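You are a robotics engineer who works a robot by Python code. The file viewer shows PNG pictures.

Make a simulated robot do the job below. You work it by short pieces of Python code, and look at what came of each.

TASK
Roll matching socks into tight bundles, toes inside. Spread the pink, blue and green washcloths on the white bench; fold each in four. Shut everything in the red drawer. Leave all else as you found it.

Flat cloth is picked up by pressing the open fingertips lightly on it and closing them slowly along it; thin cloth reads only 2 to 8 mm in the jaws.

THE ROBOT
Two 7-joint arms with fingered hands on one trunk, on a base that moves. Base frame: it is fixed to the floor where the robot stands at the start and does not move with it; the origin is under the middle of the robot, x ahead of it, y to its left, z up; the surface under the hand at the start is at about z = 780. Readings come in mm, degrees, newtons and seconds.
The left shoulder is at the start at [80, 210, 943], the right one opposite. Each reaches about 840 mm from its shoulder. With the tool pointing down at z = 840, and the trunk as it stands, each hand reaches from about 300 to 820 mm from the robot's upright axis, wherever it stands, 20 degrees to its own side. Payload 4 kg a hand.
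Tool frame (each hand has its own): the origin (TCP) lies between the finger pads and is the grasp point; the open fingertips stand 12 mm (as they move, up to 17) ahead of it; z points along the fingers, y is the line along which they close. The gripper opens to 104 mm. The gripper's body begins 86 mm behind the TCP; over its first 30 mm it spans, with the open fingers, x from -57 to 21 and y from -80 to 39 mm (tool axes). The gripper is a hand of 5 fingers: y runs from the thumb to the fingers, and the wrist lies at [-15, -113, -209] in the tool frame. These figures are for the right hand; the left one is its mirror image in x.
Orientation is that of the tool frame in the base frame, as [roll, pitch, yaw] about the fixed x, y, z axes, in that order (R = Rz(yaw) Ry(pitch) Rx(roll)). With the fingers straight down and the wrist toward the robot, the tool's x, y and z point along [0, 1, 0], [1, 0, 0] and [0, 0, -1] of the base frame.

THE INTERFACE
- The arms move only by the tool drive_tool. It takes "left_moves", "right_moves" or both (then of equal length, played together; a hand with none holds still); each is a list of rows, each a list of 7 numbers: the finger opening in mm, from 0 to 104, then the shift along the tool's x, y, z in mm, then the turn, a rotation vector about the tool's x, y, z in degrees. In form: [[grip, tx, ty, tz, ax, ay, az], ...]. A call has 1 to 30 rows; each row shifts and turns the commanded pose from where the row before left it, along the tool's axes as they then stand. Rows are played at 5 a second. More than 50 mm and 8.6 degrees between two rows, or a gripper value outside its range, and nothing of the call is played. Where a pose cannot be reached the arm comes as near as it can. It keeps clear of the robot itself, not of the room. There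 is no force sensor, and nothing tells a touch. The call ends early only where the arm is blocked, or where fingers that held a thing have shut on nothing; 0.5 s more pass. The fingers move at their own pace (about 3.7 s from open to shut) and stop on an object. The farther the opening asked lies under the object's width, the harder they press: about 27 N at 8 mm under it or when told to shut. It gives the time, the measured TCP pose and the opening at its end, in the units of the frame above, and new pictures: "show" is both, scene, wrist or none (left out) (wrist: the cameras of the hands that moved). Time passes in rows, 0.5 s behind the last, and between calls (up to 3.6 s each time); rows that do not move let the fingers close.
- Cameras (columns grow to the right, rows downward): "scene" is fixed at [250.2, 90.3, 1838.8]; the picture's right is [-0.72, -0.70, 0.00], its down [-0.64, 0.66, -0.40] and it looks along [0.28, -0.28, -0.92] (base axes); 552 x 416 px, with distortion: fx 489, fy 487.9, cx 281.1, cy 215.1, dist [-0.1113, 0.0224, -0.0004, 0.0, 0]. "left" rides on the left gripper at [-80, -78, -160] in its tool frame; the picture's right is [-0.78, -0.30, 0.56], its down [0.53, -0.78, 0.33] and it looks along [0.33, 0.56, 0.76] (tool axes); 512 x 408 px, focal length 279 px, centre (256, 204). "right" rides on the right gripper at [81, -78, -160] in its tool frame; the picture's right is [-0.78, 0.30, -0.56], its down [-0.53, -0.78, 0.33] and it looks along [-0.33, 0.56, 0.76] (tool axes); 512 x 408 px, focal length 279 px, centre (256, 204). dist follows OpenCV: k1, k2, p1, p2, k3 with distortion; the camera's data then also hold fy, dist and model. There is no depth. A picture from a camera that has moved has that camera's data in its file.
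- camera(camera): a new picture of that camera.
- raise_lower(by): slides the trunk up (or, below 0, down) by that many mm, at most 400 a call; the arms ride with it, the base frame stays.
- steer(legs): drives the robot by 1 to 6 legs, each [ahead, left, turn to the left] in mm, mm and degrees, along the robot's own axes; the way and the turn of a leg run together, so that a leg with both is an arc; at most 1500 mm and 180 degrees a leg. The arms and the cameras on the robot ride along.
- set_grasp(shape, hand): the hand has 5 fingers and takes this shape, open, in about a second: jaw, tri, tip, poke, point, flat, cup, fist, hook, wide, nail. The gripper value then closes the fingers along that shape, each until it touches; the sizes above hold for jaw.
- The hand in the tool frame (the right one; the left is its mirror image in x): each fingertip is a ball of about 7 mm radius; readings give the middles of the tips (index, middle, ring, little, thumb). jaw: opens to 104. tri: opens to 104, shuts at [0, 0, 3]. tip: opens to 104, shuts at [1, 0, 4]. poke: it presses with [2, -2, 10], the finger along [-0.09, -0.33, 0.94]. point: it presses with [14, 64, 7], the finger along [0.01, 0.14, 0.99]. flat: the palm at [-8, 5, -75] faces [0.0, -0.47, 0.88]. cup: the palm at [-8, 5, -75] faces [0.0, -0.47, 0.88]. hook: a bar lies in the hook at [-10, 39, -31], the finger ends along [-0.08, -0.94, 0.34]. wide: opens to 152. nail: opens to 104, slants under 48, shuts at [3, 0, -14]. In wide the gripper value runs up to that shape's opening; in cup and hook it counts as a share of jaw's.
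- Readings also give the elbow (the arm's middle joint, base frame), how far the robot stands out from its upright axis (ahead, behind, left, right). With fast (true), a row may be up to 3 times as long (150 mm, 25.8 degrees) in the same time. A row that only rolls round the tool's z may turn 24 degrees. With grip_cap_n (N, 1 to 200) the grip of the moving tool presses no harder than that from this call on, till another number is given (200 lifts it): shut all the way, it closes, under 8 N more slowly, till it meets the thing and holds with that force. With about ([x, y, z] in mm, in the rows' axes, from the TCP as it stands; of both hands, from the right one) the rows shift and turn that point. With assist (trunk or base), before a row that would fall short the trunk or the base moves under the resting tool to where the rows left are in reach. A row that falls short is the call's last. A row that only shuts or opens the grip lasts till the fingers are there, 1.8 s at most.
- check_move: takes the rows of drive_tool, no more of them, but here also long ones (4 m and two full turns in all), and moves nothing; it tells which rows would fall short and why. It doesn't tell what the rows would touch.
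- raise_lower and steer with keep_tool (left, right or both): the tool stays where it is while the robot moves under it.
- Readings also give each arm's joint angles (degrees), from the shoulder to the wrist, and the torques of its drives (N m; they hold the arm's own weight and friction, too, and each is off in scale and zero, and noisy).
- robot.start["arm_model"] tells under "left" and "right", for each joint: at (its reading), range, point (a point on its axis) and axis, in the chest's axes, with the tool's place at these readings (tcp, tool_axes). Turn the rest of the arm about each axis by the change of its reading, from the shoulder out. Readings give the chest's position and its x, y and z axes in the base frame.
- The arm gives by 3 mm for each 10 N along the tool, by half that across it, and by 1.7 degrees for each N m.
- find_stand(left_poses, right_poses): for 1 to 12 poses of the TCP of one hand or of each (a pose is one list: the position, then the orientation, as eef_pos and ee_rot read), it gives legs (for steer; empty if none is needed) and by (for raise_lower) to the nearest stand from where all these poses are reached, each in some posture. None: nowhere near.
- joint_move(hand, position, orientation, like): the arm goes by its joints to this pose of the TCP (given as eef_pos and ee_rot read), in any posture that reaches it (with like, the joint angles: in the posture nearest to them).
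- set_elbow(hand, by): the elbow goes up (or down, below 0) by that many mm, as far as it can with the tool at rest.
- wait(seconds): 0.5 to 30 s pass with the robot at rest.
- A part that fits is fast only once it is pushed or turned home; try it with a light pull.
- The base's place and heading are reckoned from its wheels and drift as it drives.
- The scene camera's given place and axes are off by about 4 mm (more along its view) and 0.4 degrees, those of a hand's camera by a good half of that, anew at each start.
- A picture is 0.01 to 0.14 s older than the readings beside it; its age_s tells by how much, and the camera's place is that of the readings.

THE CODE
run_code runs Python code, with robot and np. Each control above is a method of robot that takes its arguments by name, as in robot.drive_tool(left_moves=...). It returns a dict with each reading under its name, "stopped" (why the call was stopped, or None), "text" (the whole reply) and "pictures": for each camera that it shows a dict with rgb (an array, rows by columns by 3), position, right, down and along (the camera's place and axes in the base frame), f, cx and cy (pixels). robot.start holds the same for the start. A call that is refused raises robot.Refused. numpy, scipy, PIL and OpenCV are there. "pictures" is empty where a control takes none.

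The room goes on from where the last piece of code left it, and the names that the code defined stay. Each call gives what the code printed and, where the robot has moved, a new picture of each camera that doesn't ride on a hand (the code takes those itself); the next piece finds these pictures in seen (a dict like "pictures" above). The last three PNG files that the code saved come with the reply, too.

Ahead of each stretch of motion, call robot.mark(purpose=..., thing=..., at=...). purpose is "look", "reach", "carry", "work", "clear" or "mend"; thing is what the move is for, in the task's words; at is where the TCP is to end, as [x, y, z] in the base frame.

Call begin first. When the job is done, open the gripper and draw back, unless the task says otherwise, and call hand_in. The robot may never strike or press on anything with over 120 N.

Request:
begin()

```text
The code runs in /workdir/runs/start0.
time: 0.0
left_eef_pos: [427.0, 26.1, 820.4]
left_ee_rot: [-179.9, -0.1, 90.0]
left_finger_gap: 103.7
left_shape: jaw
left_fingertips: [[-5.9, 58.1, 3.0], [10.5, 59.5, 4.2], [28.1, 60.2, 0.6], [43.0, 57.6, -19.1], [0.0, -58.6, 2.3]]
left_joint angles: [-78.8, 69.5, 51.5, 112.8, -68.2, -97.5, -17.5]
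left_joint torques: [-0.45, 10.86, -4.0, 1.16, 0.18, 0.77, 0.02]
left_elbow: [118.0, -64.0, 827.0]
right_eef_pos: [462.1, -325.9, 840.0]
right_ee_rot: [-179.9, -0.1, 90.0]
right_finger_gap: 103.7
right_shape: jaw
right_fingertips: [[6.2, 58.4, 3.1], [-10.8, 58.5, 4.3], [-28.7, 59.0, 0.3], [-43.7, 57.1, -19.5], [0.0, -58.9, 2.7]]
right_joint angles: [68.9, 75.5, -52.0, 109.1, 67.0, -97.7, 25.6]
right_joint torques: [-0.09, 10.12, 5.22, 0.37, -0.5, 0.55, 0.07]
right_elbow: [169.0, -484.0, 856.0]
trunk travel left (down, up): [-318.0, 522.0]
robot x, y, heading: [-0.6, 0.3, -0.0]
stands out: [540.0, 270.0, 290.0, 560.0]
chest position: [1.9, -1.6, 943.2]
chest axes: [[1.0, 0.0, -0.0019], [0.0, 1.0, 0.0017], [0.0019, -0.0017, 1.0]]
at 0 s; pictures: scene
```

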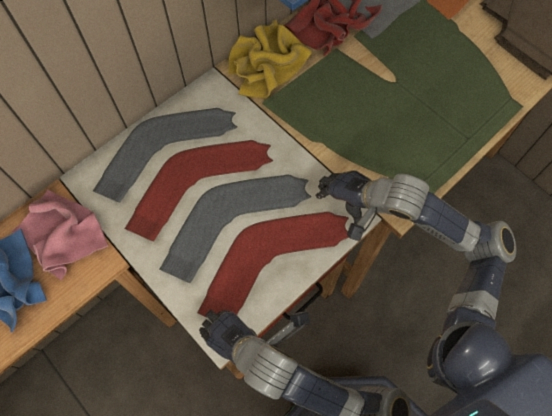

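```python
import numpy as np, cv2, json
from PIL import Image
print(robot.start.keys())
print({k:v for k,v in robot.start.items() if k not in('pictures','text')})
def save(p,name,s=2):
    im=Image.fromarray(p['rgb']); im=im.resize((im.width*s,im.height*s),Image.LANCZOS); im.save(name)
sc=robot.start['pictures']['scene']
print({k:v for k,v in sc.items() if k!='rgb'})
save(sc,'scene.png',3)
l=robot.camera(camera='left'); r=robot.camera(camera='right')
print(l['text'])
pl=l['pictures']['left']; pr=r['pictures']['right']
print({k:v for k,v in pl.items() if k!='rgb'})
save(pl,'l.png'); save(pr,'r.png')
```

```text
dict_keys(['stopped', 'text', 'time', 'left_eef_pos', 'left_ee_rot', 'left_finger_gap', 'left_shape', 'left_fingertips', 'left_joint angles', 'left_joint torques', 'left_elbow', 'right_eef_pos', 'right_ee_rot', 'right_finger_gap', 'right_shape', 'right_fingertips', 'right_joint angles', 'right_joint torques', 'right_elbow', 'trunk travel left (down, up)', 'robot x, y, heading', 'stands out', 'chest position', 'chest axes', 'pictures', 'arm_model'])
{'stopped': None, 'time': 0.0, 'left_eef_pos': [427.0, 26.1, 820.4], 'left_ee_rot': [-179.9, -0.1, 90.0], 'left_finger_gap': 103.7, 'left_shape': 'jaw', 'left_fingertips': [[-5.9, 58.1, 3.0], [10.5, 59.5, 4.2], [28.1, 60.2, 0.6], [43.0, 57.6, -19.1], [0.0, -58.6, 2.3]], 'left_joint angles': [-78.8, 69.5, 51.5, 112.8, -68.2, -97.5, -17.5], 'left_joint torques': [-0.45, 10.86, -4.0, 1.16, 0.18, 0.77, 0.02], 'left_elbow': [118.0, -64.0, 827.0], 'right_eef_pos': [462.1, -325.9, 840.0], 'right_ee_rot': [-179.9, -0.1, 90.0], 'right_finger_gap': 103.7, 'right_shape': 'jaw', 'right_fingertips': [[6.2, 58.4, 3.1], [-10.8, 58.5, 4.3], [-28.7, 59.0, 0.3], [-43.7, 57.1, -19.5], [0.0, -58.9, 2.7]], 'right_joint angles': [68.9, 75.5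, -52.0, 109.1, 67.0, -97.7, 25.6], 'right_joint torques': [-0.09, 10.12, 5.22, 0.37, -0.5, 0.55, 0.07], 'right_elbow': [169.0, -484.0, 856.0], 'trunk travel left (down, up)': [-318.0, 522.0], 'robot x, y, heading': [-0.6, 0.3, -0.0], 'stands out': [540.0, 270.0, 290.0, 560.0], 'chest position': [1.9, -1.6, 943.2], 'chest axes': [[1.0, 0.0, -0.0019], [0.0, 1.0, 0.0017], [0.0019, -0.0017, 1.0]], 'arm_model': {'left': {'at': [-78.79, 69.51, 51.51, 112.75, -68.23, -97.47, -17.51], 'range': [[-107.0, 107.0], [-66.0, 124.0], [-147.0, 147.0], [2.0, 147.0], [-164.0, 164.0], [-115.0, 115.0], [-172.0, 172.0]], 'point': [[78.0, 211.8, 69.9], [78.2, 211.6, -0.1], [94.6, 128.9, -31.5], [116.8, -63.0, -116.3], [172.0, -16.8, -49.7], [309.8, 44.4, 87.8], [352.1, 44.3, 32.0]], 'axis': [[-0.0019, 0.0017, 1.0], [-0.9809, -0.1945, -0.0016], [-0.1828, 0.9194, 0.3482], [-0.5586, -0.3886, 0.7328], [-0.6754, -0.2998, -0.6738], [0.24, -0.9532, 0.1836], [-0.6037, 0.0016, 0.7972]], 'slides': [False, False, False, False, False, False, False], 'tcp': [423.8, 29.0, -121.2], 'tool_axes': [[-0.0002, 1.0, -0.0021], [1.0, 0.0002, 0.0023], [0.0023, -0.0021, -1.0]]}, 'right': {'at': [68.93, 75.53, -52.02, 109.1, 67.01, -97.67, 25.59], 'range': [[-107.0, 107.0], [-66.0, 124.0], [-147.0, 147.0], [2.0, 147.0], [-164.0, 164.0], [-115.0, 115.0], [-172.0, 172.0]], 'point': [[78.0, -208.2, 70.6], [78.2, -208.4, 0.6], [109.5, -289.7, -21.7], [167.0, -482.4, -85.6], [215.9, -425.0, -22.9], [344.8, -337.5, 108.8], [387.1, -337.7, 53.0]], 'axis': [[0.0019, -0.0017, -1.0], [-0.9331, -0.3595, -0.0012], [0.3486, -0.904, -0.2476], [-0.505, -0.4036, 0.7629], [0.6321, 0.4289, 0.6453], [0.3438, -0.9016, 0.2625], [0.6038, -0.0019, -0.7971]], 'slides': [False, False, False, False, False, False, False], 'tcp': [458.8, -323.0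, -100.2], 'tool_axes': [[0.0005, 1.0, -0.0019], [1.0, -0.0005, 0.0025], [0.0025, -0.0019, -1.0]]}}}
{'position': array([ 250.2,   90.3, 1838.8]), 'right': array([-0.7152, -0.6989,  0.    ]), 'down': array([-0.642 ,  0.6569, -0.3953]), 'along': array([ 0.2763, -0.2827, -0.9186]), 'f': 489.0, 'cx': 281.1, 'cy': 215.1, 'fy': 487.9, 'dist': array([-0.1113,  0.0224, -0.0004,  0.    ,  0.    ]), 'model': 'radial', 'age_s': 0.09}
taken
{'position': array([350.1, -54.6, 981.3]), 'right': array([-0.2975, -0.7752, -0.5574]), 'down': array([-0.7775,  0.5354, -0.3298]), 'along': array([ 0.554 ,  0.3352, -0.7619]), 'f': 279.3, 'cx': 256.0, 'cy': 204.0, 'age_s': 0.038}
at 0 s; pictures: scene.png, l.png, r.png
```

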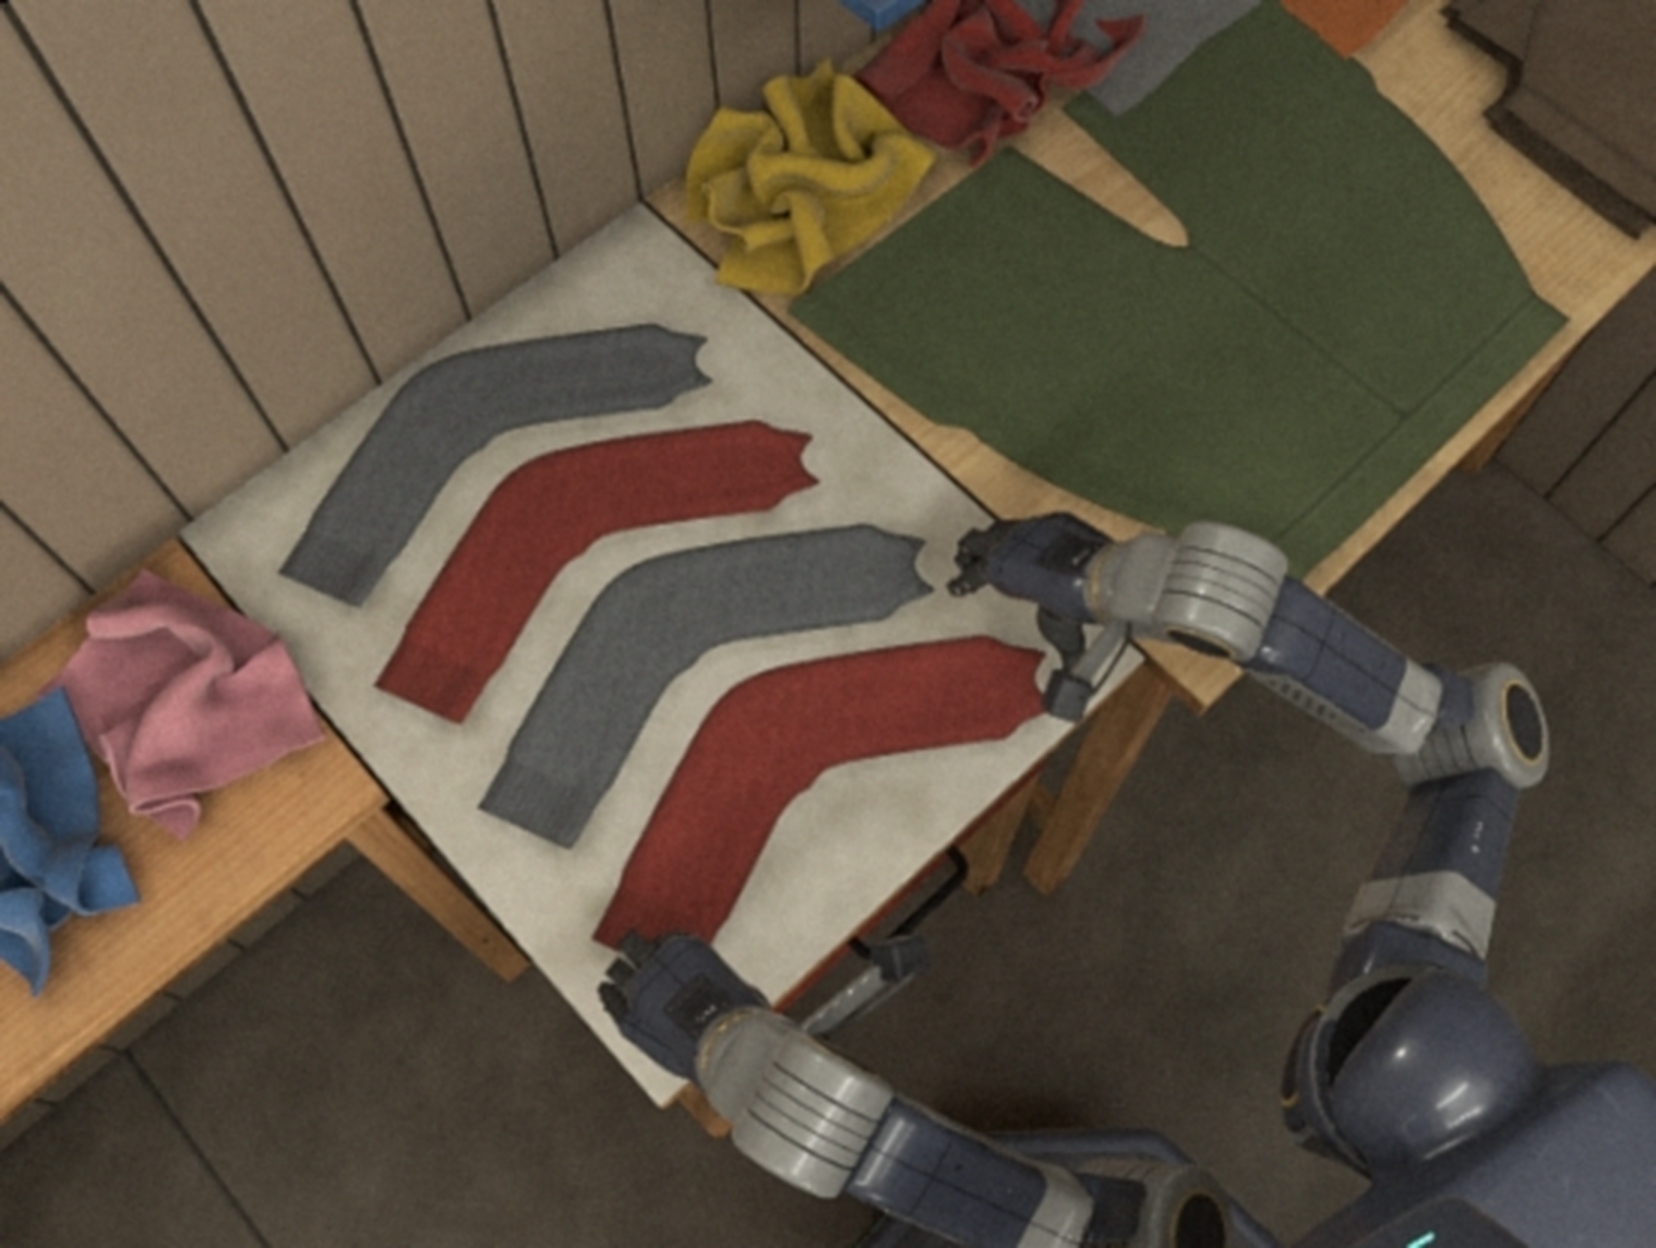

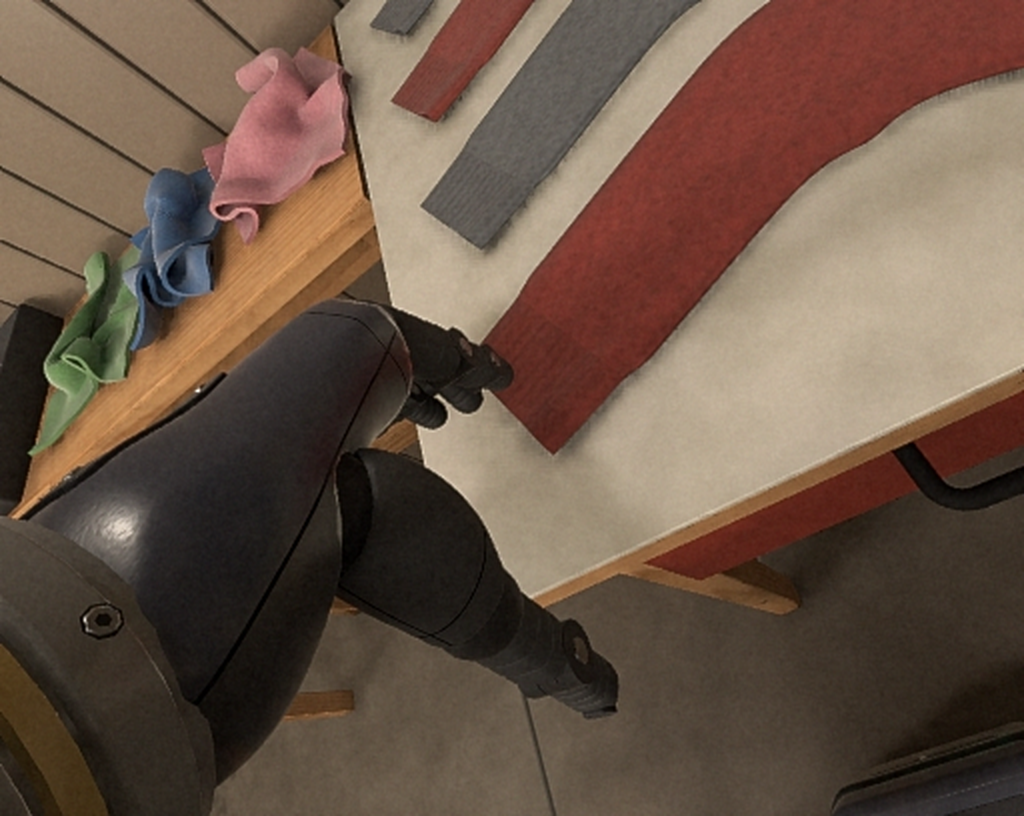

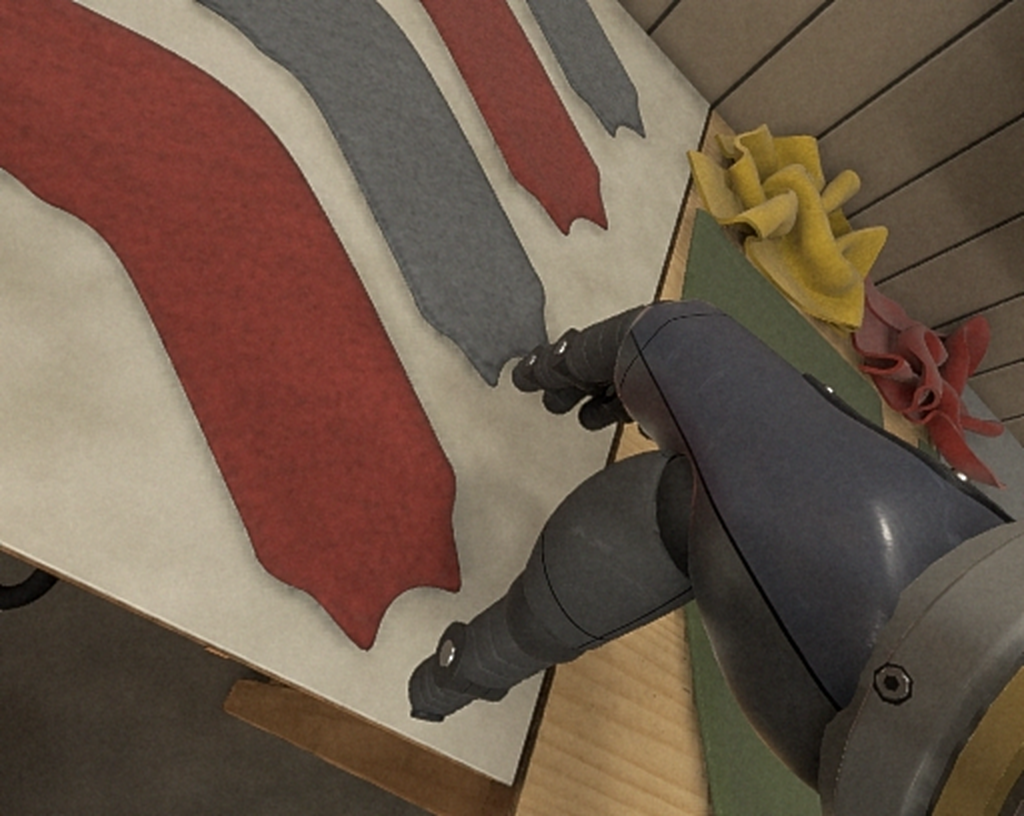

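```python
from scipy.spatial.transform import Rotation as Rot
from PIL import ImageDraw
def proj(p,P):
    P=np.asarray(P,float); d=P-p['position']
    x=d@p['right']; y=d@p['down']; z=d@p['along']
    z=np.where(z<1e-3,1e-3,z)
    x=x/z; y=y/z
    if 'dist' in p and p.get('dist') is not None:
        k1,k2,p1,p2,k3=p['dist']; r2=x*x+y*y
        f=1+k1*r2+k2*r2*r2+k3*r2**3
        x,y=x*f+2*p1*x*y+p2*(r2+2*x*x), y*f+p1*(r2+2*y*y)+2*p2*x*y
    return np.stack([p['cx']+p['f']*x,p['cy']+p.get('fy',p['f'])*y],-1)
def ray(p,u,v):
    x=(u-p['cx'])/p['f']; y=(v-p['cy'])/p.get('fy',p['f'])
    if 'dist' in p and p.get('dist') is not None:
        K=np.array([[p['f'],0,p['cx']],[0,p.get('fy',p['f']),p['cy']],[0,0,1]])
        x,y=cv2.undistortPointsIter(np.array([[[u,v]]],float),K,np.array(p['dist']),None,None,(3,50,1e-9))[0,0]
    d=p['right']*x+p['down']*y+p['along']; return d/np.linalg.norm(d)
def hit(p,u,v,z=780):
    d=ray(p,u,v); t=(z-p['position'][2])/d[2]; return p['position']+t*d
def tri(obs):
    A=np.zeros((3,3)); b=np.zeros(3)
    for p,u,v in obs:
        d=ray(p,u,v); M=np.eye(3)-np.outer(d,d); A+=M; b+=M@p['position']
    X=np.linalg.solve(A,b)
    return X,[np.round(proj(p,X)-[u,v],1).tolist() for p,u,v in obs]
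def top(p,name,x0=300,x1=950,y0=-450,y1=200,z=780,s=1.6,grid=50,pts=None):
    # picture: up=+x, left=+y
    H=int((x1-x0)*s); W=int((y1-y0)*s)
    X=x1-(np.arange(H)+.5)/s; Y=y1-(np.arange(W)+.5)/s
    P=np.stack(list(np.meshgrid(X,Y,indexing='ij'))+[np.full((H,W),z)],-1)
    uv=proj(p,P).astype(np.float32)
    im=cv2.remap(p['rgb'],uv[...,0],uv[...,1],cv2.INTER_CUBIC)
    raw=im.copy()
    im=Image.fromarray(im); d=ImageDraw.Draw(im,'RGBA')
    if grid:
        for x in range(int(np.ceil(x0/grid)*grid),int(x1)+1,grid):
            d.line([(0,(x1-x)*s),(W,(x1-x)*s)],fill=(0,255,255,70)); d.text((2,(x1-x)*s+1),str(x),fill=(255,255,0,255))
        for y in range(int(np.ceil(y0/grid)*grid),int(y1)+1,grid):
            d.line([((y1-y)*s,0),((y1-y)*s,H)],fill=(0,255,255,70)); d.text(((y1-y)*s+2,2),str(y),fill=(255,255,0,255))
    if pts is not None:
        for q in pts:
            u=(y1-q[1])*s; v=(x1-q[0])*s; d.ellipse([u-3,v-3,u+3,v+3],outline=(255,0,255,255),width=2)
    if name: im.save(name)
    return raw
sc=robot.camera(camera='scene')['pictures']['scene']
top(sc,'t.png',x0=200,x1=1100,y0=-700,y1=500,s=1.2)
top(pl,'tl.png',x0=300,x1=1100,y0=-300,y1=800,s=1.2)
top(pr,'tr.png',x0=300,x1=1000,y0=-600,y1=100,s=1.6)
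```

```text
at 0 s; pictures: t.png, tl.png, tr.png
```

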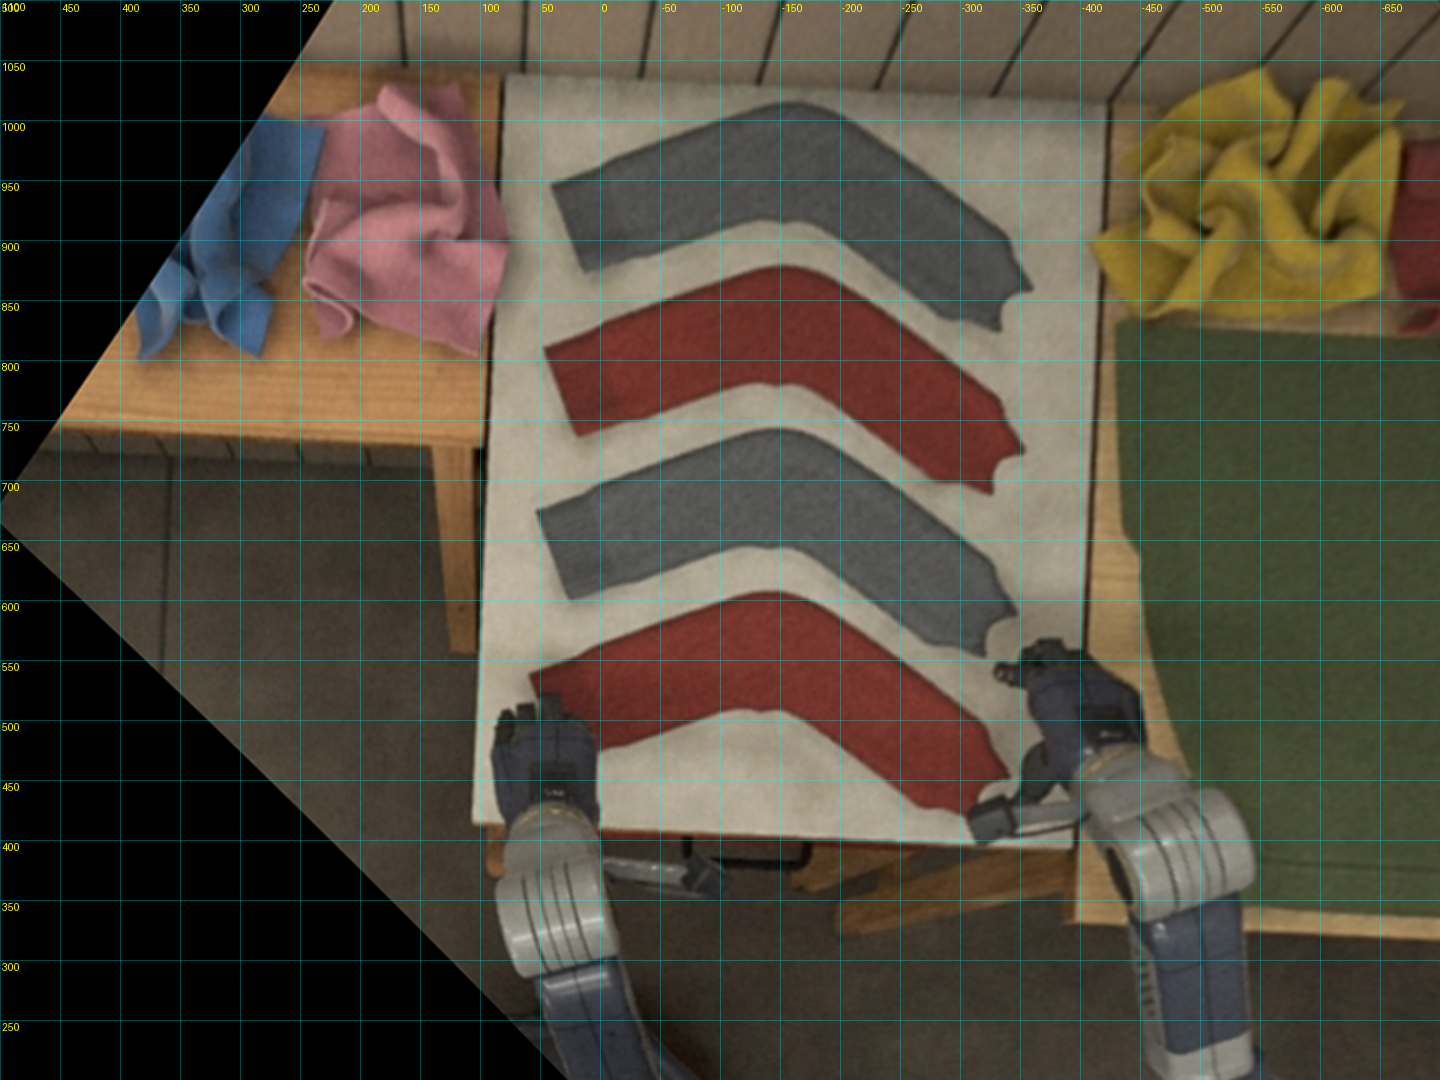

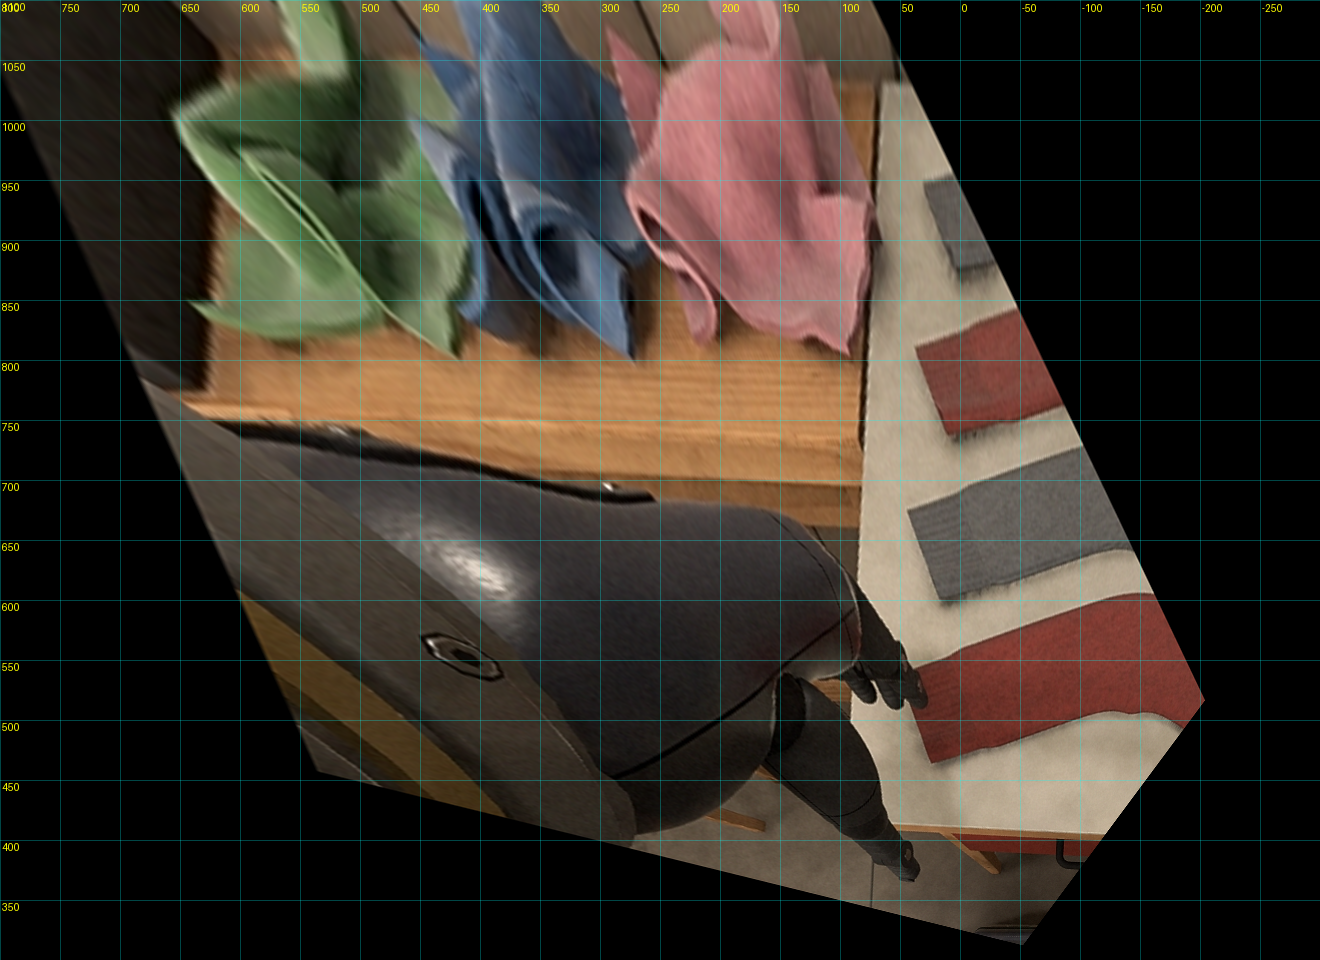

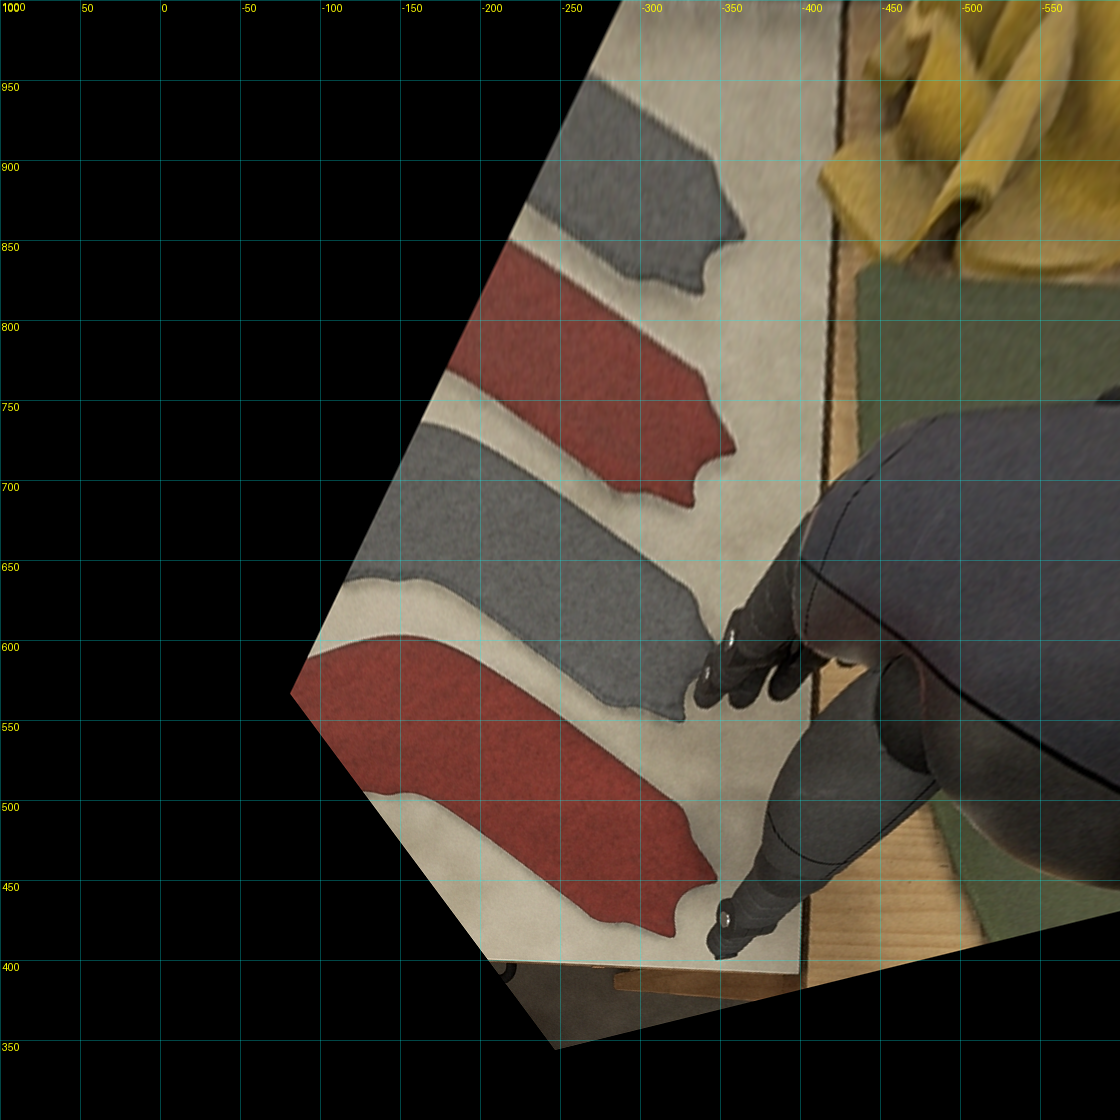

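```python
st=robot.start
def RR(rpy): return Rot.from_euler('xyz',rpy,degrees=True).as_matrix()
def rpy(R): return Rot.from_matrix(R).as_euler('xyz',degrees=True)
def rv(axis,deg):
    a=np.asarray(axis,float); return Rot.from_rotvec(a/np.linalg.norm(a)*np.radians(deg)).as_matrix()
R0=np.array([[0,1,0],[1,0,0],[0,0,-1.]]).T
def ori(head=0,pitch=0,roll=0):
    # head: heading of tool y (deg CCW from +x); pitch>0: fingers point forward along the heading; roll>0: fingers point to the left of heading
    return rv([0,0,1],head)@rv([0,1,0],-pitch)@rv([1,0,0],roll)@R0
last=st
cmd={h:dict(p=np.array(st[h+'_eef_pos'],float),R=RR(st[h+'_ee_rot']),g=104.) for h in('left','right')}
def sync(h=None):
    for k in ([h] if h else ['left','right']):
        cmd[k]['p']=np.array(last[k+'_eef_pos'],float); cmd[k]['R']=RR(last[k+'_ee_rot'])
def rep(r=None,full=False):
    r=r or last
    print('t',r['time'],'stopped',r['stopped'],'base',r['robot x, y, heading'],'chest',r['chest position'])
    for h in('left','right'):
        p=np.array(r[h+'_eef_pos']); R=RR(r[h+'_ee_rot'])
        print(' ',h,p,'err',np.round(p-cmd[h]['p'],1),'aerr',np.round(np.degrees(Rot.from_matrix(R@cmd[h]['R'].T).as_rotvec()),1),'gap',r[h+'_finger_gap'],'q',np.round(r[h+'_joint angles']).astype(int).tolist(),'elb',r[h+'_elbow'])
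        if full: print('    tips',r[h+'_fingertips'],'tau',r[h+'_joint torques'])
def tipsW(h,r=None):
    r=r or last
    return np.array(r[h+'_eef_pos'])+np.array(r[h+'_fingertips'])@RR(r[h+'_ee_rot']).T
def torows(h,poses):
    p,R=cmd[h]['p'],cmd[h]['R']; rows=[]
    for (q,S,g) in poses:
        t=R.T@(np.asarray(q,float)-p); a=np.degrees(Rot.from_matrix(R.T@S).as_rotvec())
        rows.append([float(g)]+t.tolist()+a.tolist()); p,R=np.asarray(q,float),S
    return rows
def slerp(A,B,t): return A@Rot.from_rotvec(t*Rot.from_matrix(A.T@B).as_rotvec()).as_matrix()
def ang(A,B): return np.degrees(np.linalg.norm(Rot.from_matrix(A.T@B).as_rotvec()))
def plan(L=None,R=None,v=40,w=8,smooth=0):
    # L,R: lists of way points (p,R,g[,n]); None keeps the value. Both lists of equal length.
    W={h:x for h,x in(('left',L),('right',R)) if x}
    cur={h:(cmd[h]['p'],cmd[h]['R'],cmd[h]['g']) for h in W}; out={h:[] for h in W}
    for i in range(len(next(iter(W.values())))):
        nx={}; n=1
        for h in W:
            x=W[h][i]; c=cur[h]
            nx[h]=(c[0] if x[0] is None else np.asarray(x[0],float),c[1] if x[1] is None else x[1],c[2] if x[2] is None else x[2])
            if len(x)>3: n=max(n,x[3])
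            n=max(n,int(np.ceil(np.linalg.norm(nx[h][0]-c[0])/v-1e-6)),int(np.ceil(ang(c[1],nx[h][1])/w-1e-6)))
        for h in W:
            c=cur[h]; e=nx[h]
            for k in range(1,n+1):
                t=k/n; out[h].append((c[0]+(e[0]-c[0])*t,slerp(c[1],e[1],t),c[2]+(e[2]-c[2])*t))
        cur=nx
    for h in out:
        for _ in range(smooth):
            P=[cmd[h]['p']]+[o[0] for o in out[h]]
            out[h]=[((P[i]+2*P[i+1]+P[i+2])/4 if i+2<len(P) else o[0],o[1],o[2]) for i,o in enumerate(out[h])]
    return out
def chk(pl_):
    kw={h+'_moves':torows(h,pl_[h][::max(1,int(np.ceil(len(pl_[h])/29)))]+[pl_[h][-1]]) for h in pl_}
    r=robot.check_move(**kw); print(r['text']); return r
def play(pl_,show=None,quiet=False,**kw):
    global last
    n=len(next(iter(pl_.values())))
    for i in range(0,n,30):
        k={h+'_moves':torows(h,pl_[h][i:i+30]) for h in pl_}
        if show and i+30>=n: k['show']=show
        r=robot.drive_tool(**k,**kw); last=r
        for h in pl_:
            e=pl_[h][i:i+30][-1]; cmd[h].update(p=np.array(e[0],float),R=e[1],g=e[2])
        if r['stopped'] or 'short' in r['text']:
            print('!!',r['text'][:600]); rep(); sync(); return r
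    if not quiet: rep()
    return r
def cam(n): return robot.camera(camera=n)['pictures'][n]
# arm model
AM=st['arm_model']
def fk(h,q):
    m=AM[h]; T=np.eye(4); pts=[]
    for i in range(7):
        pts.append(T[:3,:3]@np.array(m['point'][i])+T[:3,3])
        A=np.eye(4); A[:3,:3]=rv(m['axis'][i],q[i]-m['at'][i]); pt=np.array(m['point'][i]); A[:3,3]=pt-A[:3,:3]@pt; T=T@A
    return T[:3,:3]@np.array(m['tcp'])+T[:3,3],T[:3,:3]@np.array(m['tool_axes']).T,np.array(pts)
# features seen by several cameras
print('cuff2 far',tri([(sc,478.5/3-.5,807/3-.5),(pl,421/2-.25,207/2-.25)]))
print('cuff2 near',tri([(sc,571/3-.5,848/3-.5),(pl,484/2-.25,250/2-.25)]))
print('toe3 far',tri([(sc,812/3-.5,435/3-.5),(pr,607/2-.25,229/2-.25)]))
print('toe3 near',tri([(sc,819/3-.5,483/3-.5),(pr,567/2-.25,235/2-.25)]))
print('handle L corner',tri([(sc,885/3,950/3),(pl,950/2,497/2)]))
print('handle L root',tri([(sc,857/3,942/3),(pl,903/2,450/2)]))
for P in [(750,5,790),(885,0,790)]:
    print(robot.find_stand(left_poses=[list(P)+list(rpy(ori(0)))],right_poses=[[P[0]-45,-305,790]+list(rpy(ori(0)))])['text'])
im=Image.fromarray(sc['rgb']).crop((220,200,460,416)).resize((1200,1080),Image.LANCZOS); im=Image.fromarray(np.clip((np.array(im)/255.)**0.55*255,0,255).astype(np.uint8)); im.save('a.png')
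im=Image.fromarray(pr['rgb']).crop((100,200,280,340)).resize((1080,840),Image.LANCZOS); im.save('b.png')
```

```text
cuff2 far (array([678.23209223,  49.13370923, 774.74595275]), [[0.6, -1.5], [-1.2, 2.6]])
cuff2 near (array([604.07056432,  20.70886327, 773.65544458]), [[0.6, -1.5], [-1.4, 2.9]])
toe3 far (array([ 727.1484843 , -360.67041331,  773.43541367]), [[0.7, -0.7], [-1.6, -0.8]])
toe3 near (array([ 690.11755109, -332.42902038,  774.09059775]), [[0.9, -1.1], [-2.5, -1.1]])
handle L corner (array([370.72382655, -73.82902288, 848.22712874]), [[0.1, -0.3], [-1.2, 1.6]])
handle L root (array([397.2613633 , -78.06200962, 785.1003366 ]), [[1.2, -1.6], [-6.5, 4.8]])
legs: [[150.0, 0.0, 0.0]]
by: 0.0
legs: [[225.0, -150.0, 0.0]]
by: 0.0
at 0 s; pictures: scene, a.png, b.png
```

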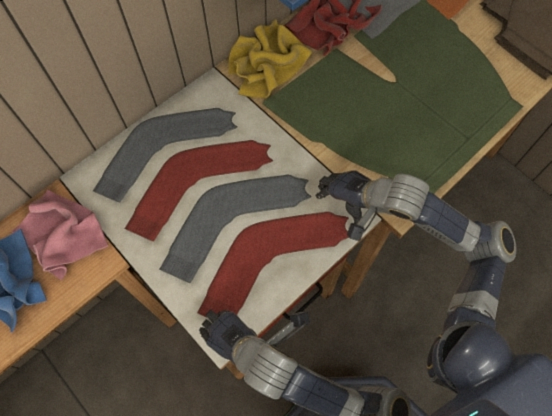

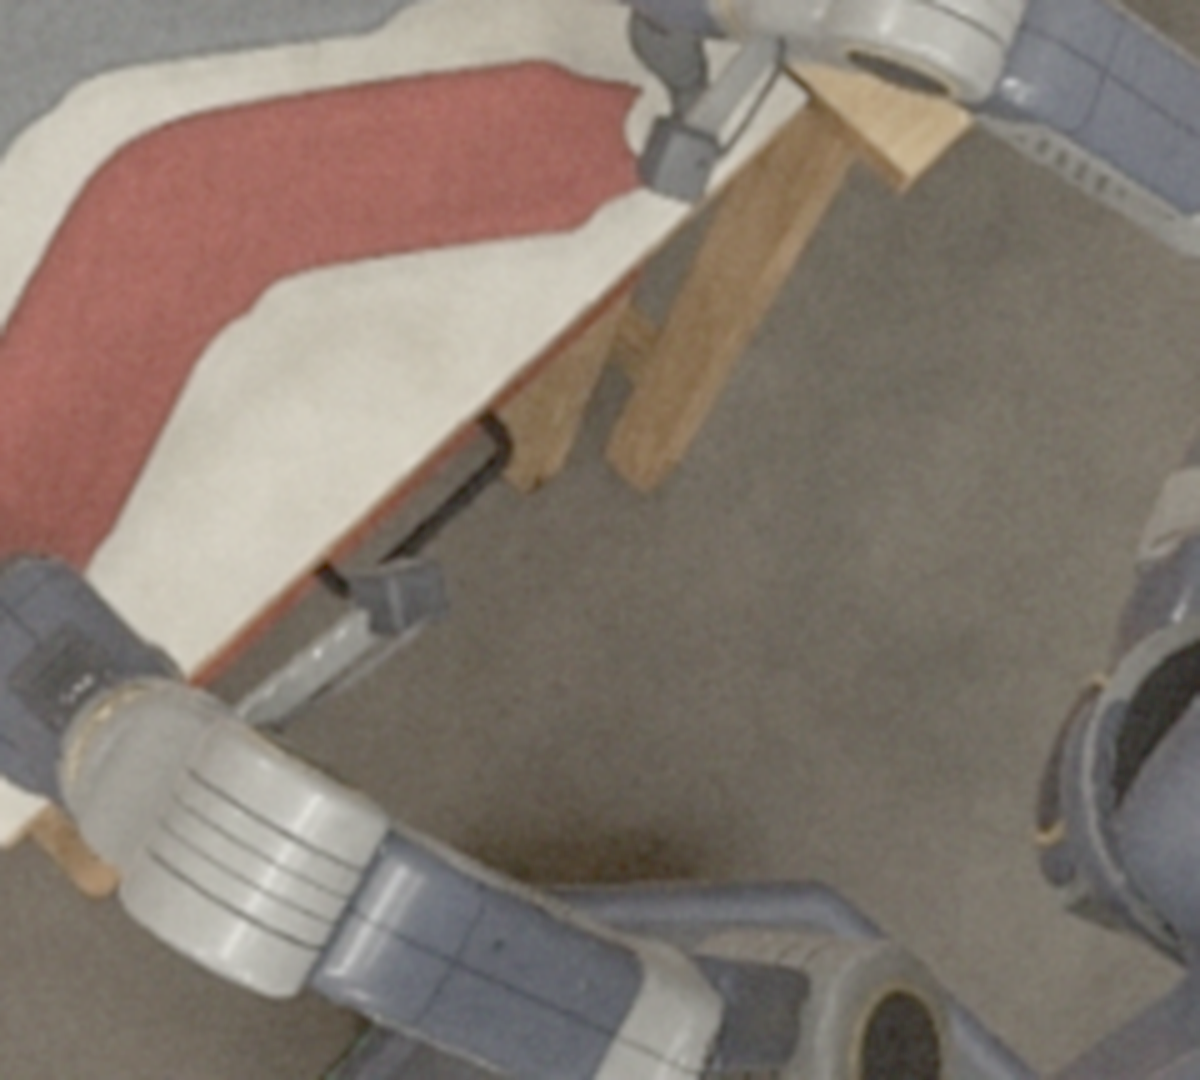

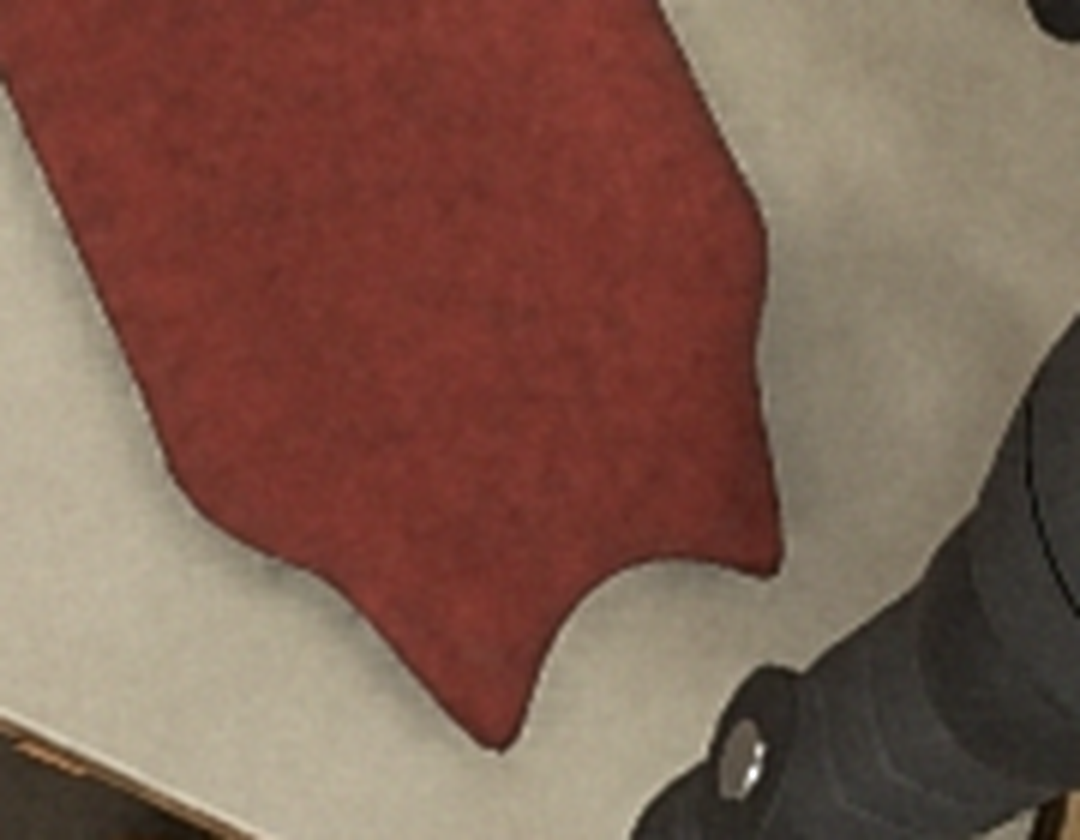

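```python
print('left leg foot',hit(sc,718/3,1130/3,0),hit(pl,795/2,605/2,0))
print('right leg foot',hit(sc,975/3,888/3,0),'table leg',hit(sc,1042/3,888/3,0),hit(pr,228/2,700/2,0))
print('left table leg',hit(sc,512/3,975/3,0),hit(pl,352/2,705/2,0))
for z in (100,200,300,400):
    print(z,'base',[np.round(hit(sc,u/3,v/3,z)) for u,v in[(1000,1135),(1160,1133),(1200,1170),(875,1230)]],[np.round(hit(pl,u/2,v/2,z)) for u,v in [(835,800),(860,775),(1020,720)]])
from scipy.optimize import least_squares
def ik(h,p,R,base=(0,0,0),dz=0,q0=None,nt=6,seed=0):
    m=AM[h]; lo,hi=np.array(m['range']).T
    C=np.array([base[0]+2,base[1]-1.6,943.2+dz]); B=rv([0,0,1],base[2]) if base[2] else np.eye(3)
    pc=B.T@(np.asarray(p,float)-C); Rc=B.T@R; mid=(lo+hi)/2; rng=np.random.default_rng(seed); best=None
    for t in range(nt):
        x0=np.array(q0 if q0 is not None else last[h+'_joint angles'],float) if t==0 else rng.uniform(lo*.8,hi*.8)
        x0=np.clip(x0,lo+1,hi-1)
        def f(q):
            a,S,_=fk(h,q); return np.r_[a-pc,np.degrees(Rot.from_matrix(S@Rc.T).as_rotvec())*3,0.3*((q-mid)/(hi-lo)*2)**3]
        s=least_squares(f,x0,bounds=(lo,hi),max_nfev=60)
        e=np.linalg.norm(s.fun[:6])
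        if best is None or s.cost<best[0]-1e-3: best=(s.cost,e,s.x)
        if e<1 and t==0: break
    q=best[2]; return round(best[1],1),np.round(q).astype(int).tolist(),np.round(B@fk(h,q)[2][3]+C).tolist()
for b in [(0,0,0),(100,0,0),(130,-150,0),(160,-150,0)]:
  print(b)
  for P,Q in [((775,5),(725,-305)),((910,0),(860,-310)),((505,15),(455,-295))]:
    print('  ',ik('left',P+(795,),ori(0,0),b,nt=1),ik('right',Q+(795,),ori(0,0),b,nt=1))
```

```text
left leg foot [464.83793689  87.32584328   0.        ] [459.23885975  56.40140281   0.        ]
right leg foot [ 446.19922187 -351.12612518    0.        ] table leg [ 384.47944247 -410.91867585    0.        ] [ 382.22679598 -423.62080443    0.        ]
left table leg [785.00883757 138.96997492   0.        ] [ 635.08671637 1007.85956945    0.        ]
100 base [array([ 219., -133.,  100.]), array([  87., -262.,  100.]), array([  27., -262.,  100.]), array([249.,  41., 100.])] [array([240., 121., 100.]), array([256.,  81., 100.]), array([259., -98., 100.])]
200 base [array([ 221., -121.,  200.]), array([  96., -242.,  200.]), array([  40., -242.,  200.]), array([249.,  44., 200.])] [array([253., 101., 200.]), array([266.,  66., 200.]), array([269., -93., 200.])]
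300 base [array([ 222., -108.,  300.]), array([ 106., -222.,  300.]), array([  53., -222.,  300.]), array([249.,  46., 300.])] [array([265.,  81., 300.]), array([277.,  50., 300.]), array([279., -88., 300.])]
400 base [array([224., -95., 400.]), array([ 115., -201.,  400.]), array([  65., -202.,  400.]), array([249.,  49., 400.])] [array([278.,  61., 400.]), array([288.,  35., 400.]), array([290., -83., 400.])]
(0, 0, 0)
   (np.float64(9.5), [-19, 95, 75, 2, -87, -58, 20], [357.0, 94.0, 964.0]) (np.float64(0.0), [29, 85, -57, 42, 57, -70, 7], [332.0, -370.0, 906.0])
   (np.float64(98.2), [-16, 91, 130, 2, -144, -32, 22], [365.0, 114.0, 961.0]) (np.float64(51.0), [10, 93, -112, 2, 118, -43, -9], [371.0, -282.0, 968.0])
   (np.float64(0.0), [-72, 73, 60, 98, -64, -85, -15], [154.0, -65.0, 846.0]) (np.float64(0.0), [72, 74, -64, 116, 64, -89, 33], [151.0, -489.0, 856.0])
(100, 0, 0)
   (np.float64(0.0), [-43, 82, 57, 52, -61, -73, -2], [384.0, -5.0, 892.0]) (np.float64(0.0), [49, 82, -67, 76, 62, -76, 22], [361.0, -446.0, 896.0])
   (np.float64(31.6), [-18, 94, 104, 2, -117, -50, 21], [458.0, 97.0, 970.0]) (np.float64(0.0), [19, 88, -45, 22, 49, -67, -4], [458.0, -322.0, 920.0])
   (np.float64(0.0), [-88, 67, 58, 116, -70, -92, -15], [175.0, -63.0, 818.0]) (np.float64(0.0), [90, 73, -62, 134, 74, -92, 34], [163.0, -495.0, 848.0])
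(130, -150, 0)
   (np.float64(0.0), [-39, 84, 69, 73, -60, -76, -30], [429.0, -144.0, 907.0]) (np.float64(0.0), [37, 88, -75, 87, 59, -80, 48], [439.0, -554.0, 927.0])
   (np.float64(0.0), [-10, 92, 52, 14, -53, -63, -1], [503.0, -7.0, 940.0]) (np.float64(0.0), [15, 85, -59, 44, 49, -73, 23], [493.0, -454.0, 907.0])
   (np.float64(0.0), [-73, 83, 67, 135, -70, -91, -56], [280.0, -230.0, 902.0]) (np.float64(0.0), [54, 102, -69, 143, 77, -93, 90], [368.0, -609.0, 1000.0])
(160, -150, 0)
   (np.float64(0.0), [-44, 85, 72, 82, -61, -77, -35], [441.0, -162.0, 912.0]) (np.float64(0.0), [40, 88, -76, 94, 60, -82, 53], [457.0, -567.0, 931.0])
   (np.float64(0.0), [-20, 88, 63, 34, -59, -67, -12], [516.0, -59.0, 926.0]) (np.float64(0.0), [21, 84, -64, 56, 52, -76, 30], [511.0, -484.0, 905.0])
   (np.float64(0.0), [-77, 84, 64, 140, -73, -93, -58], [289.0, -234.0, 903.0]) (np.float64(2.3), [54, 107, -65, 147, 84, -93, 96], [396.0, -604.0, 1024.0])
at 0 s; pictures: none, as the robot has not moved
```

```python
GL=np.array([777,-1.5]); GR=np.array([724.5,-305.5]); RL=ori(21); RRt=ori(-35)
for dz in (80,130,180):
    print(dz,ik('left',list(GL)+[795],RL,(35,-140,0),dz,nt=1),ik('right',list(GR)+[795],RRt,(35,-140,0),dz,nt=1))
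    print('  ',ik('left',list(GL+[-271,11])+[795],RL,(35,-140,0),dz,nt=1),ik('right',list(GR+[-271,11])+[795],RRt,(35,-140,0),dz,nt=1))
robot.mark(purpose='reach',thing='far red sock',at=[777,-1.5,830])
last=robot.raise_lower(by=110); sync()
last=robot.steer(legs=[[45,-140,0]]); sync(); rep()
P=plan(L=[([*GL,835],RL,40)],R=[([*GR,835],RRt,40)],v=35)
chk(P)
```

```text
80 (np.float64(0.0), [-23, 75, 45, 35, -57, -66, 20], [374.0, -54.0, 934.0]) (np.float64(0.0), [15, 80, -76, 54, 39, -84, 72], [395.0, -446.0, 969.0])
   (np.float64(0.0), [-72, 63, 76, 114, -61, -77, -13], [179.0, -188.0, 882.0]) (np.float64(0.0), [36, 92, -96, 121, 57, -102, 119], [347.0, -540.0, 1038.0])
130 (np.float64(0.0), [-22, 71, 46, 33, -57, -61, 23], [368.0, -49.0, 963.0]) (np.float64(0.0), [14, 74, -74, 52, 32, -80, 72], [388.0, -439.0, 984.0])
   (np.float64(0.0), [-75, 54, 82, 112, -53, -73, -8], [159.0, -168.0, 895.0]) (np.float64(0.0), [37, 77, -100, 119, 41, -105, 115], [338.0, -542.0, 1010.0])
180 (np.float64(0.0), [-19, 67, 40, 29, -53, -56, 28], [365.0, -32.0, 991.0]) (np.float64(0.0), [13, 67, -70, 49, 25, -75, 72], [379.0, -428.0, 1002.0])
   (np.float64(0.0), [-76, 32, 75, 109, -40, -77, 8], [136.0, -87.0, 867.0]) (np.float64(0.0), [39, 68, -106, 115, 30, -102, 114], [322.0, -541.0, 1018.0])
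t 3.7 stopped None base [44.3, -138.6, -0.2] chest [46.8, -142.0, 1052.5]
  left [ 472.  -114.5  930.2] err [0. 0. 0.] aerr [0. 0. 0.] gap 103.7 q [-79, 70, 51, 113, -68, -98, -18] elb [163.0, -204.0, 936.0]
  right [ 506.9 -466.5  949.3] err [0. 0. 0.] aerr [0. 0. 0.] gap 103.7 q [69, 76, -52, 109, 67, -98, 26] elb [213.0, -623.0, 966.0]
every row is in reach
left fingertips at the last pose, as now bent (base frame): [[832.0, 15.0, 833.0], [827.0, 31.0, 832.0], [822.0, 47.0, 836.0], [814.0, 60.0, 855.0], [721.0, -21.0, 834.0]]
right fingertips at the last pose, as now bent (base frame): [[774.0, -332.0, 834.0], [765.0, -347.0, 833.0], [756.0, -361.0, 837.0], [745.0, -372.0, 856.0], [675.0, -270.0, 835.0]]
at 4 s; pictures: scene
```

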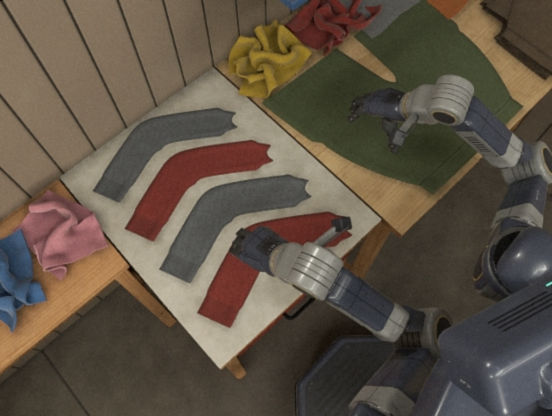

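```python
sc1=seen['scene']; pl1=cam('left'); pr1=cam('right')
r=play(P); rep(full=True)
pl2=cam('left'); pr2=cam('right')
save(pl2,'l.png'); save(pr2,'r.png'); save(pl1,'l1.png')
```

```text
t 6.7 stopped None base [44.3, -138.7, -0.2] chest [48.5, -140.0, 1052.1]
  left [ 7.770e+02 -3.000e-01  8.353e+02] err [0.  1.2 0.3] aerr [-0.2  0.  -0.1] gap 41.2 q [-28, 78, 57, 42, -65, -65, 15] elb [374.0, -79.0, 976.0]
  right [ 724.1 -304.   836.1] err [-0.4  1.5  1.1] aerr [-0.  -0.2  0.1] gap 40.1 q [16, 78, -70, 59, 33, -89, 70] elb [400.0, -448.0, 984.0]
t 6.7 stopped None base [44.3, -138.7, -0.2] chest [48.5, -140.0, 1052.1]
  left [ 7.770e+02 -3.000e-01  8.353e+02] err [0.  1.2 0.3] aerr [-0.2  0.  -0.1] gap 41.2 q [-28, 78, 57, 42, -65, -65, 15] elb [374.0, -79.0, 976.0]
    tips [[-5.6, 26.9, 3.9], [10.3, 26.9, 4.6], [26.6, 28.0, 0.2], [41.2, 30.2, -11.9], [0.1, -28.2, 2.0]] tau [-0.82, 17.62, -3.26, 4.23, -0.23, 0.76, -0.04]
  right [ 724.1 -304.   836.1] err [-0.4  1.5  1.1] aerr [-0.  -0.2  0.1] gap 40.1 q [16, 78, -70, 59, 33, -89, 70] elb [400.0, -448.0, 984.0]
    tips [[5.7, 26.7, 3.9], [-10.6, 26.7, 4.8], [-26.9, 28.3, 0.4], [-42.3, 29.8, -12.3], [-0.2, -28.0, 2.6]] tau [0.37, 14.4, 4.53, 2.13, -1.06, 0.17, 0.08]
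at 7 s; pictures: scene, l.png, r.png, l1.png
```

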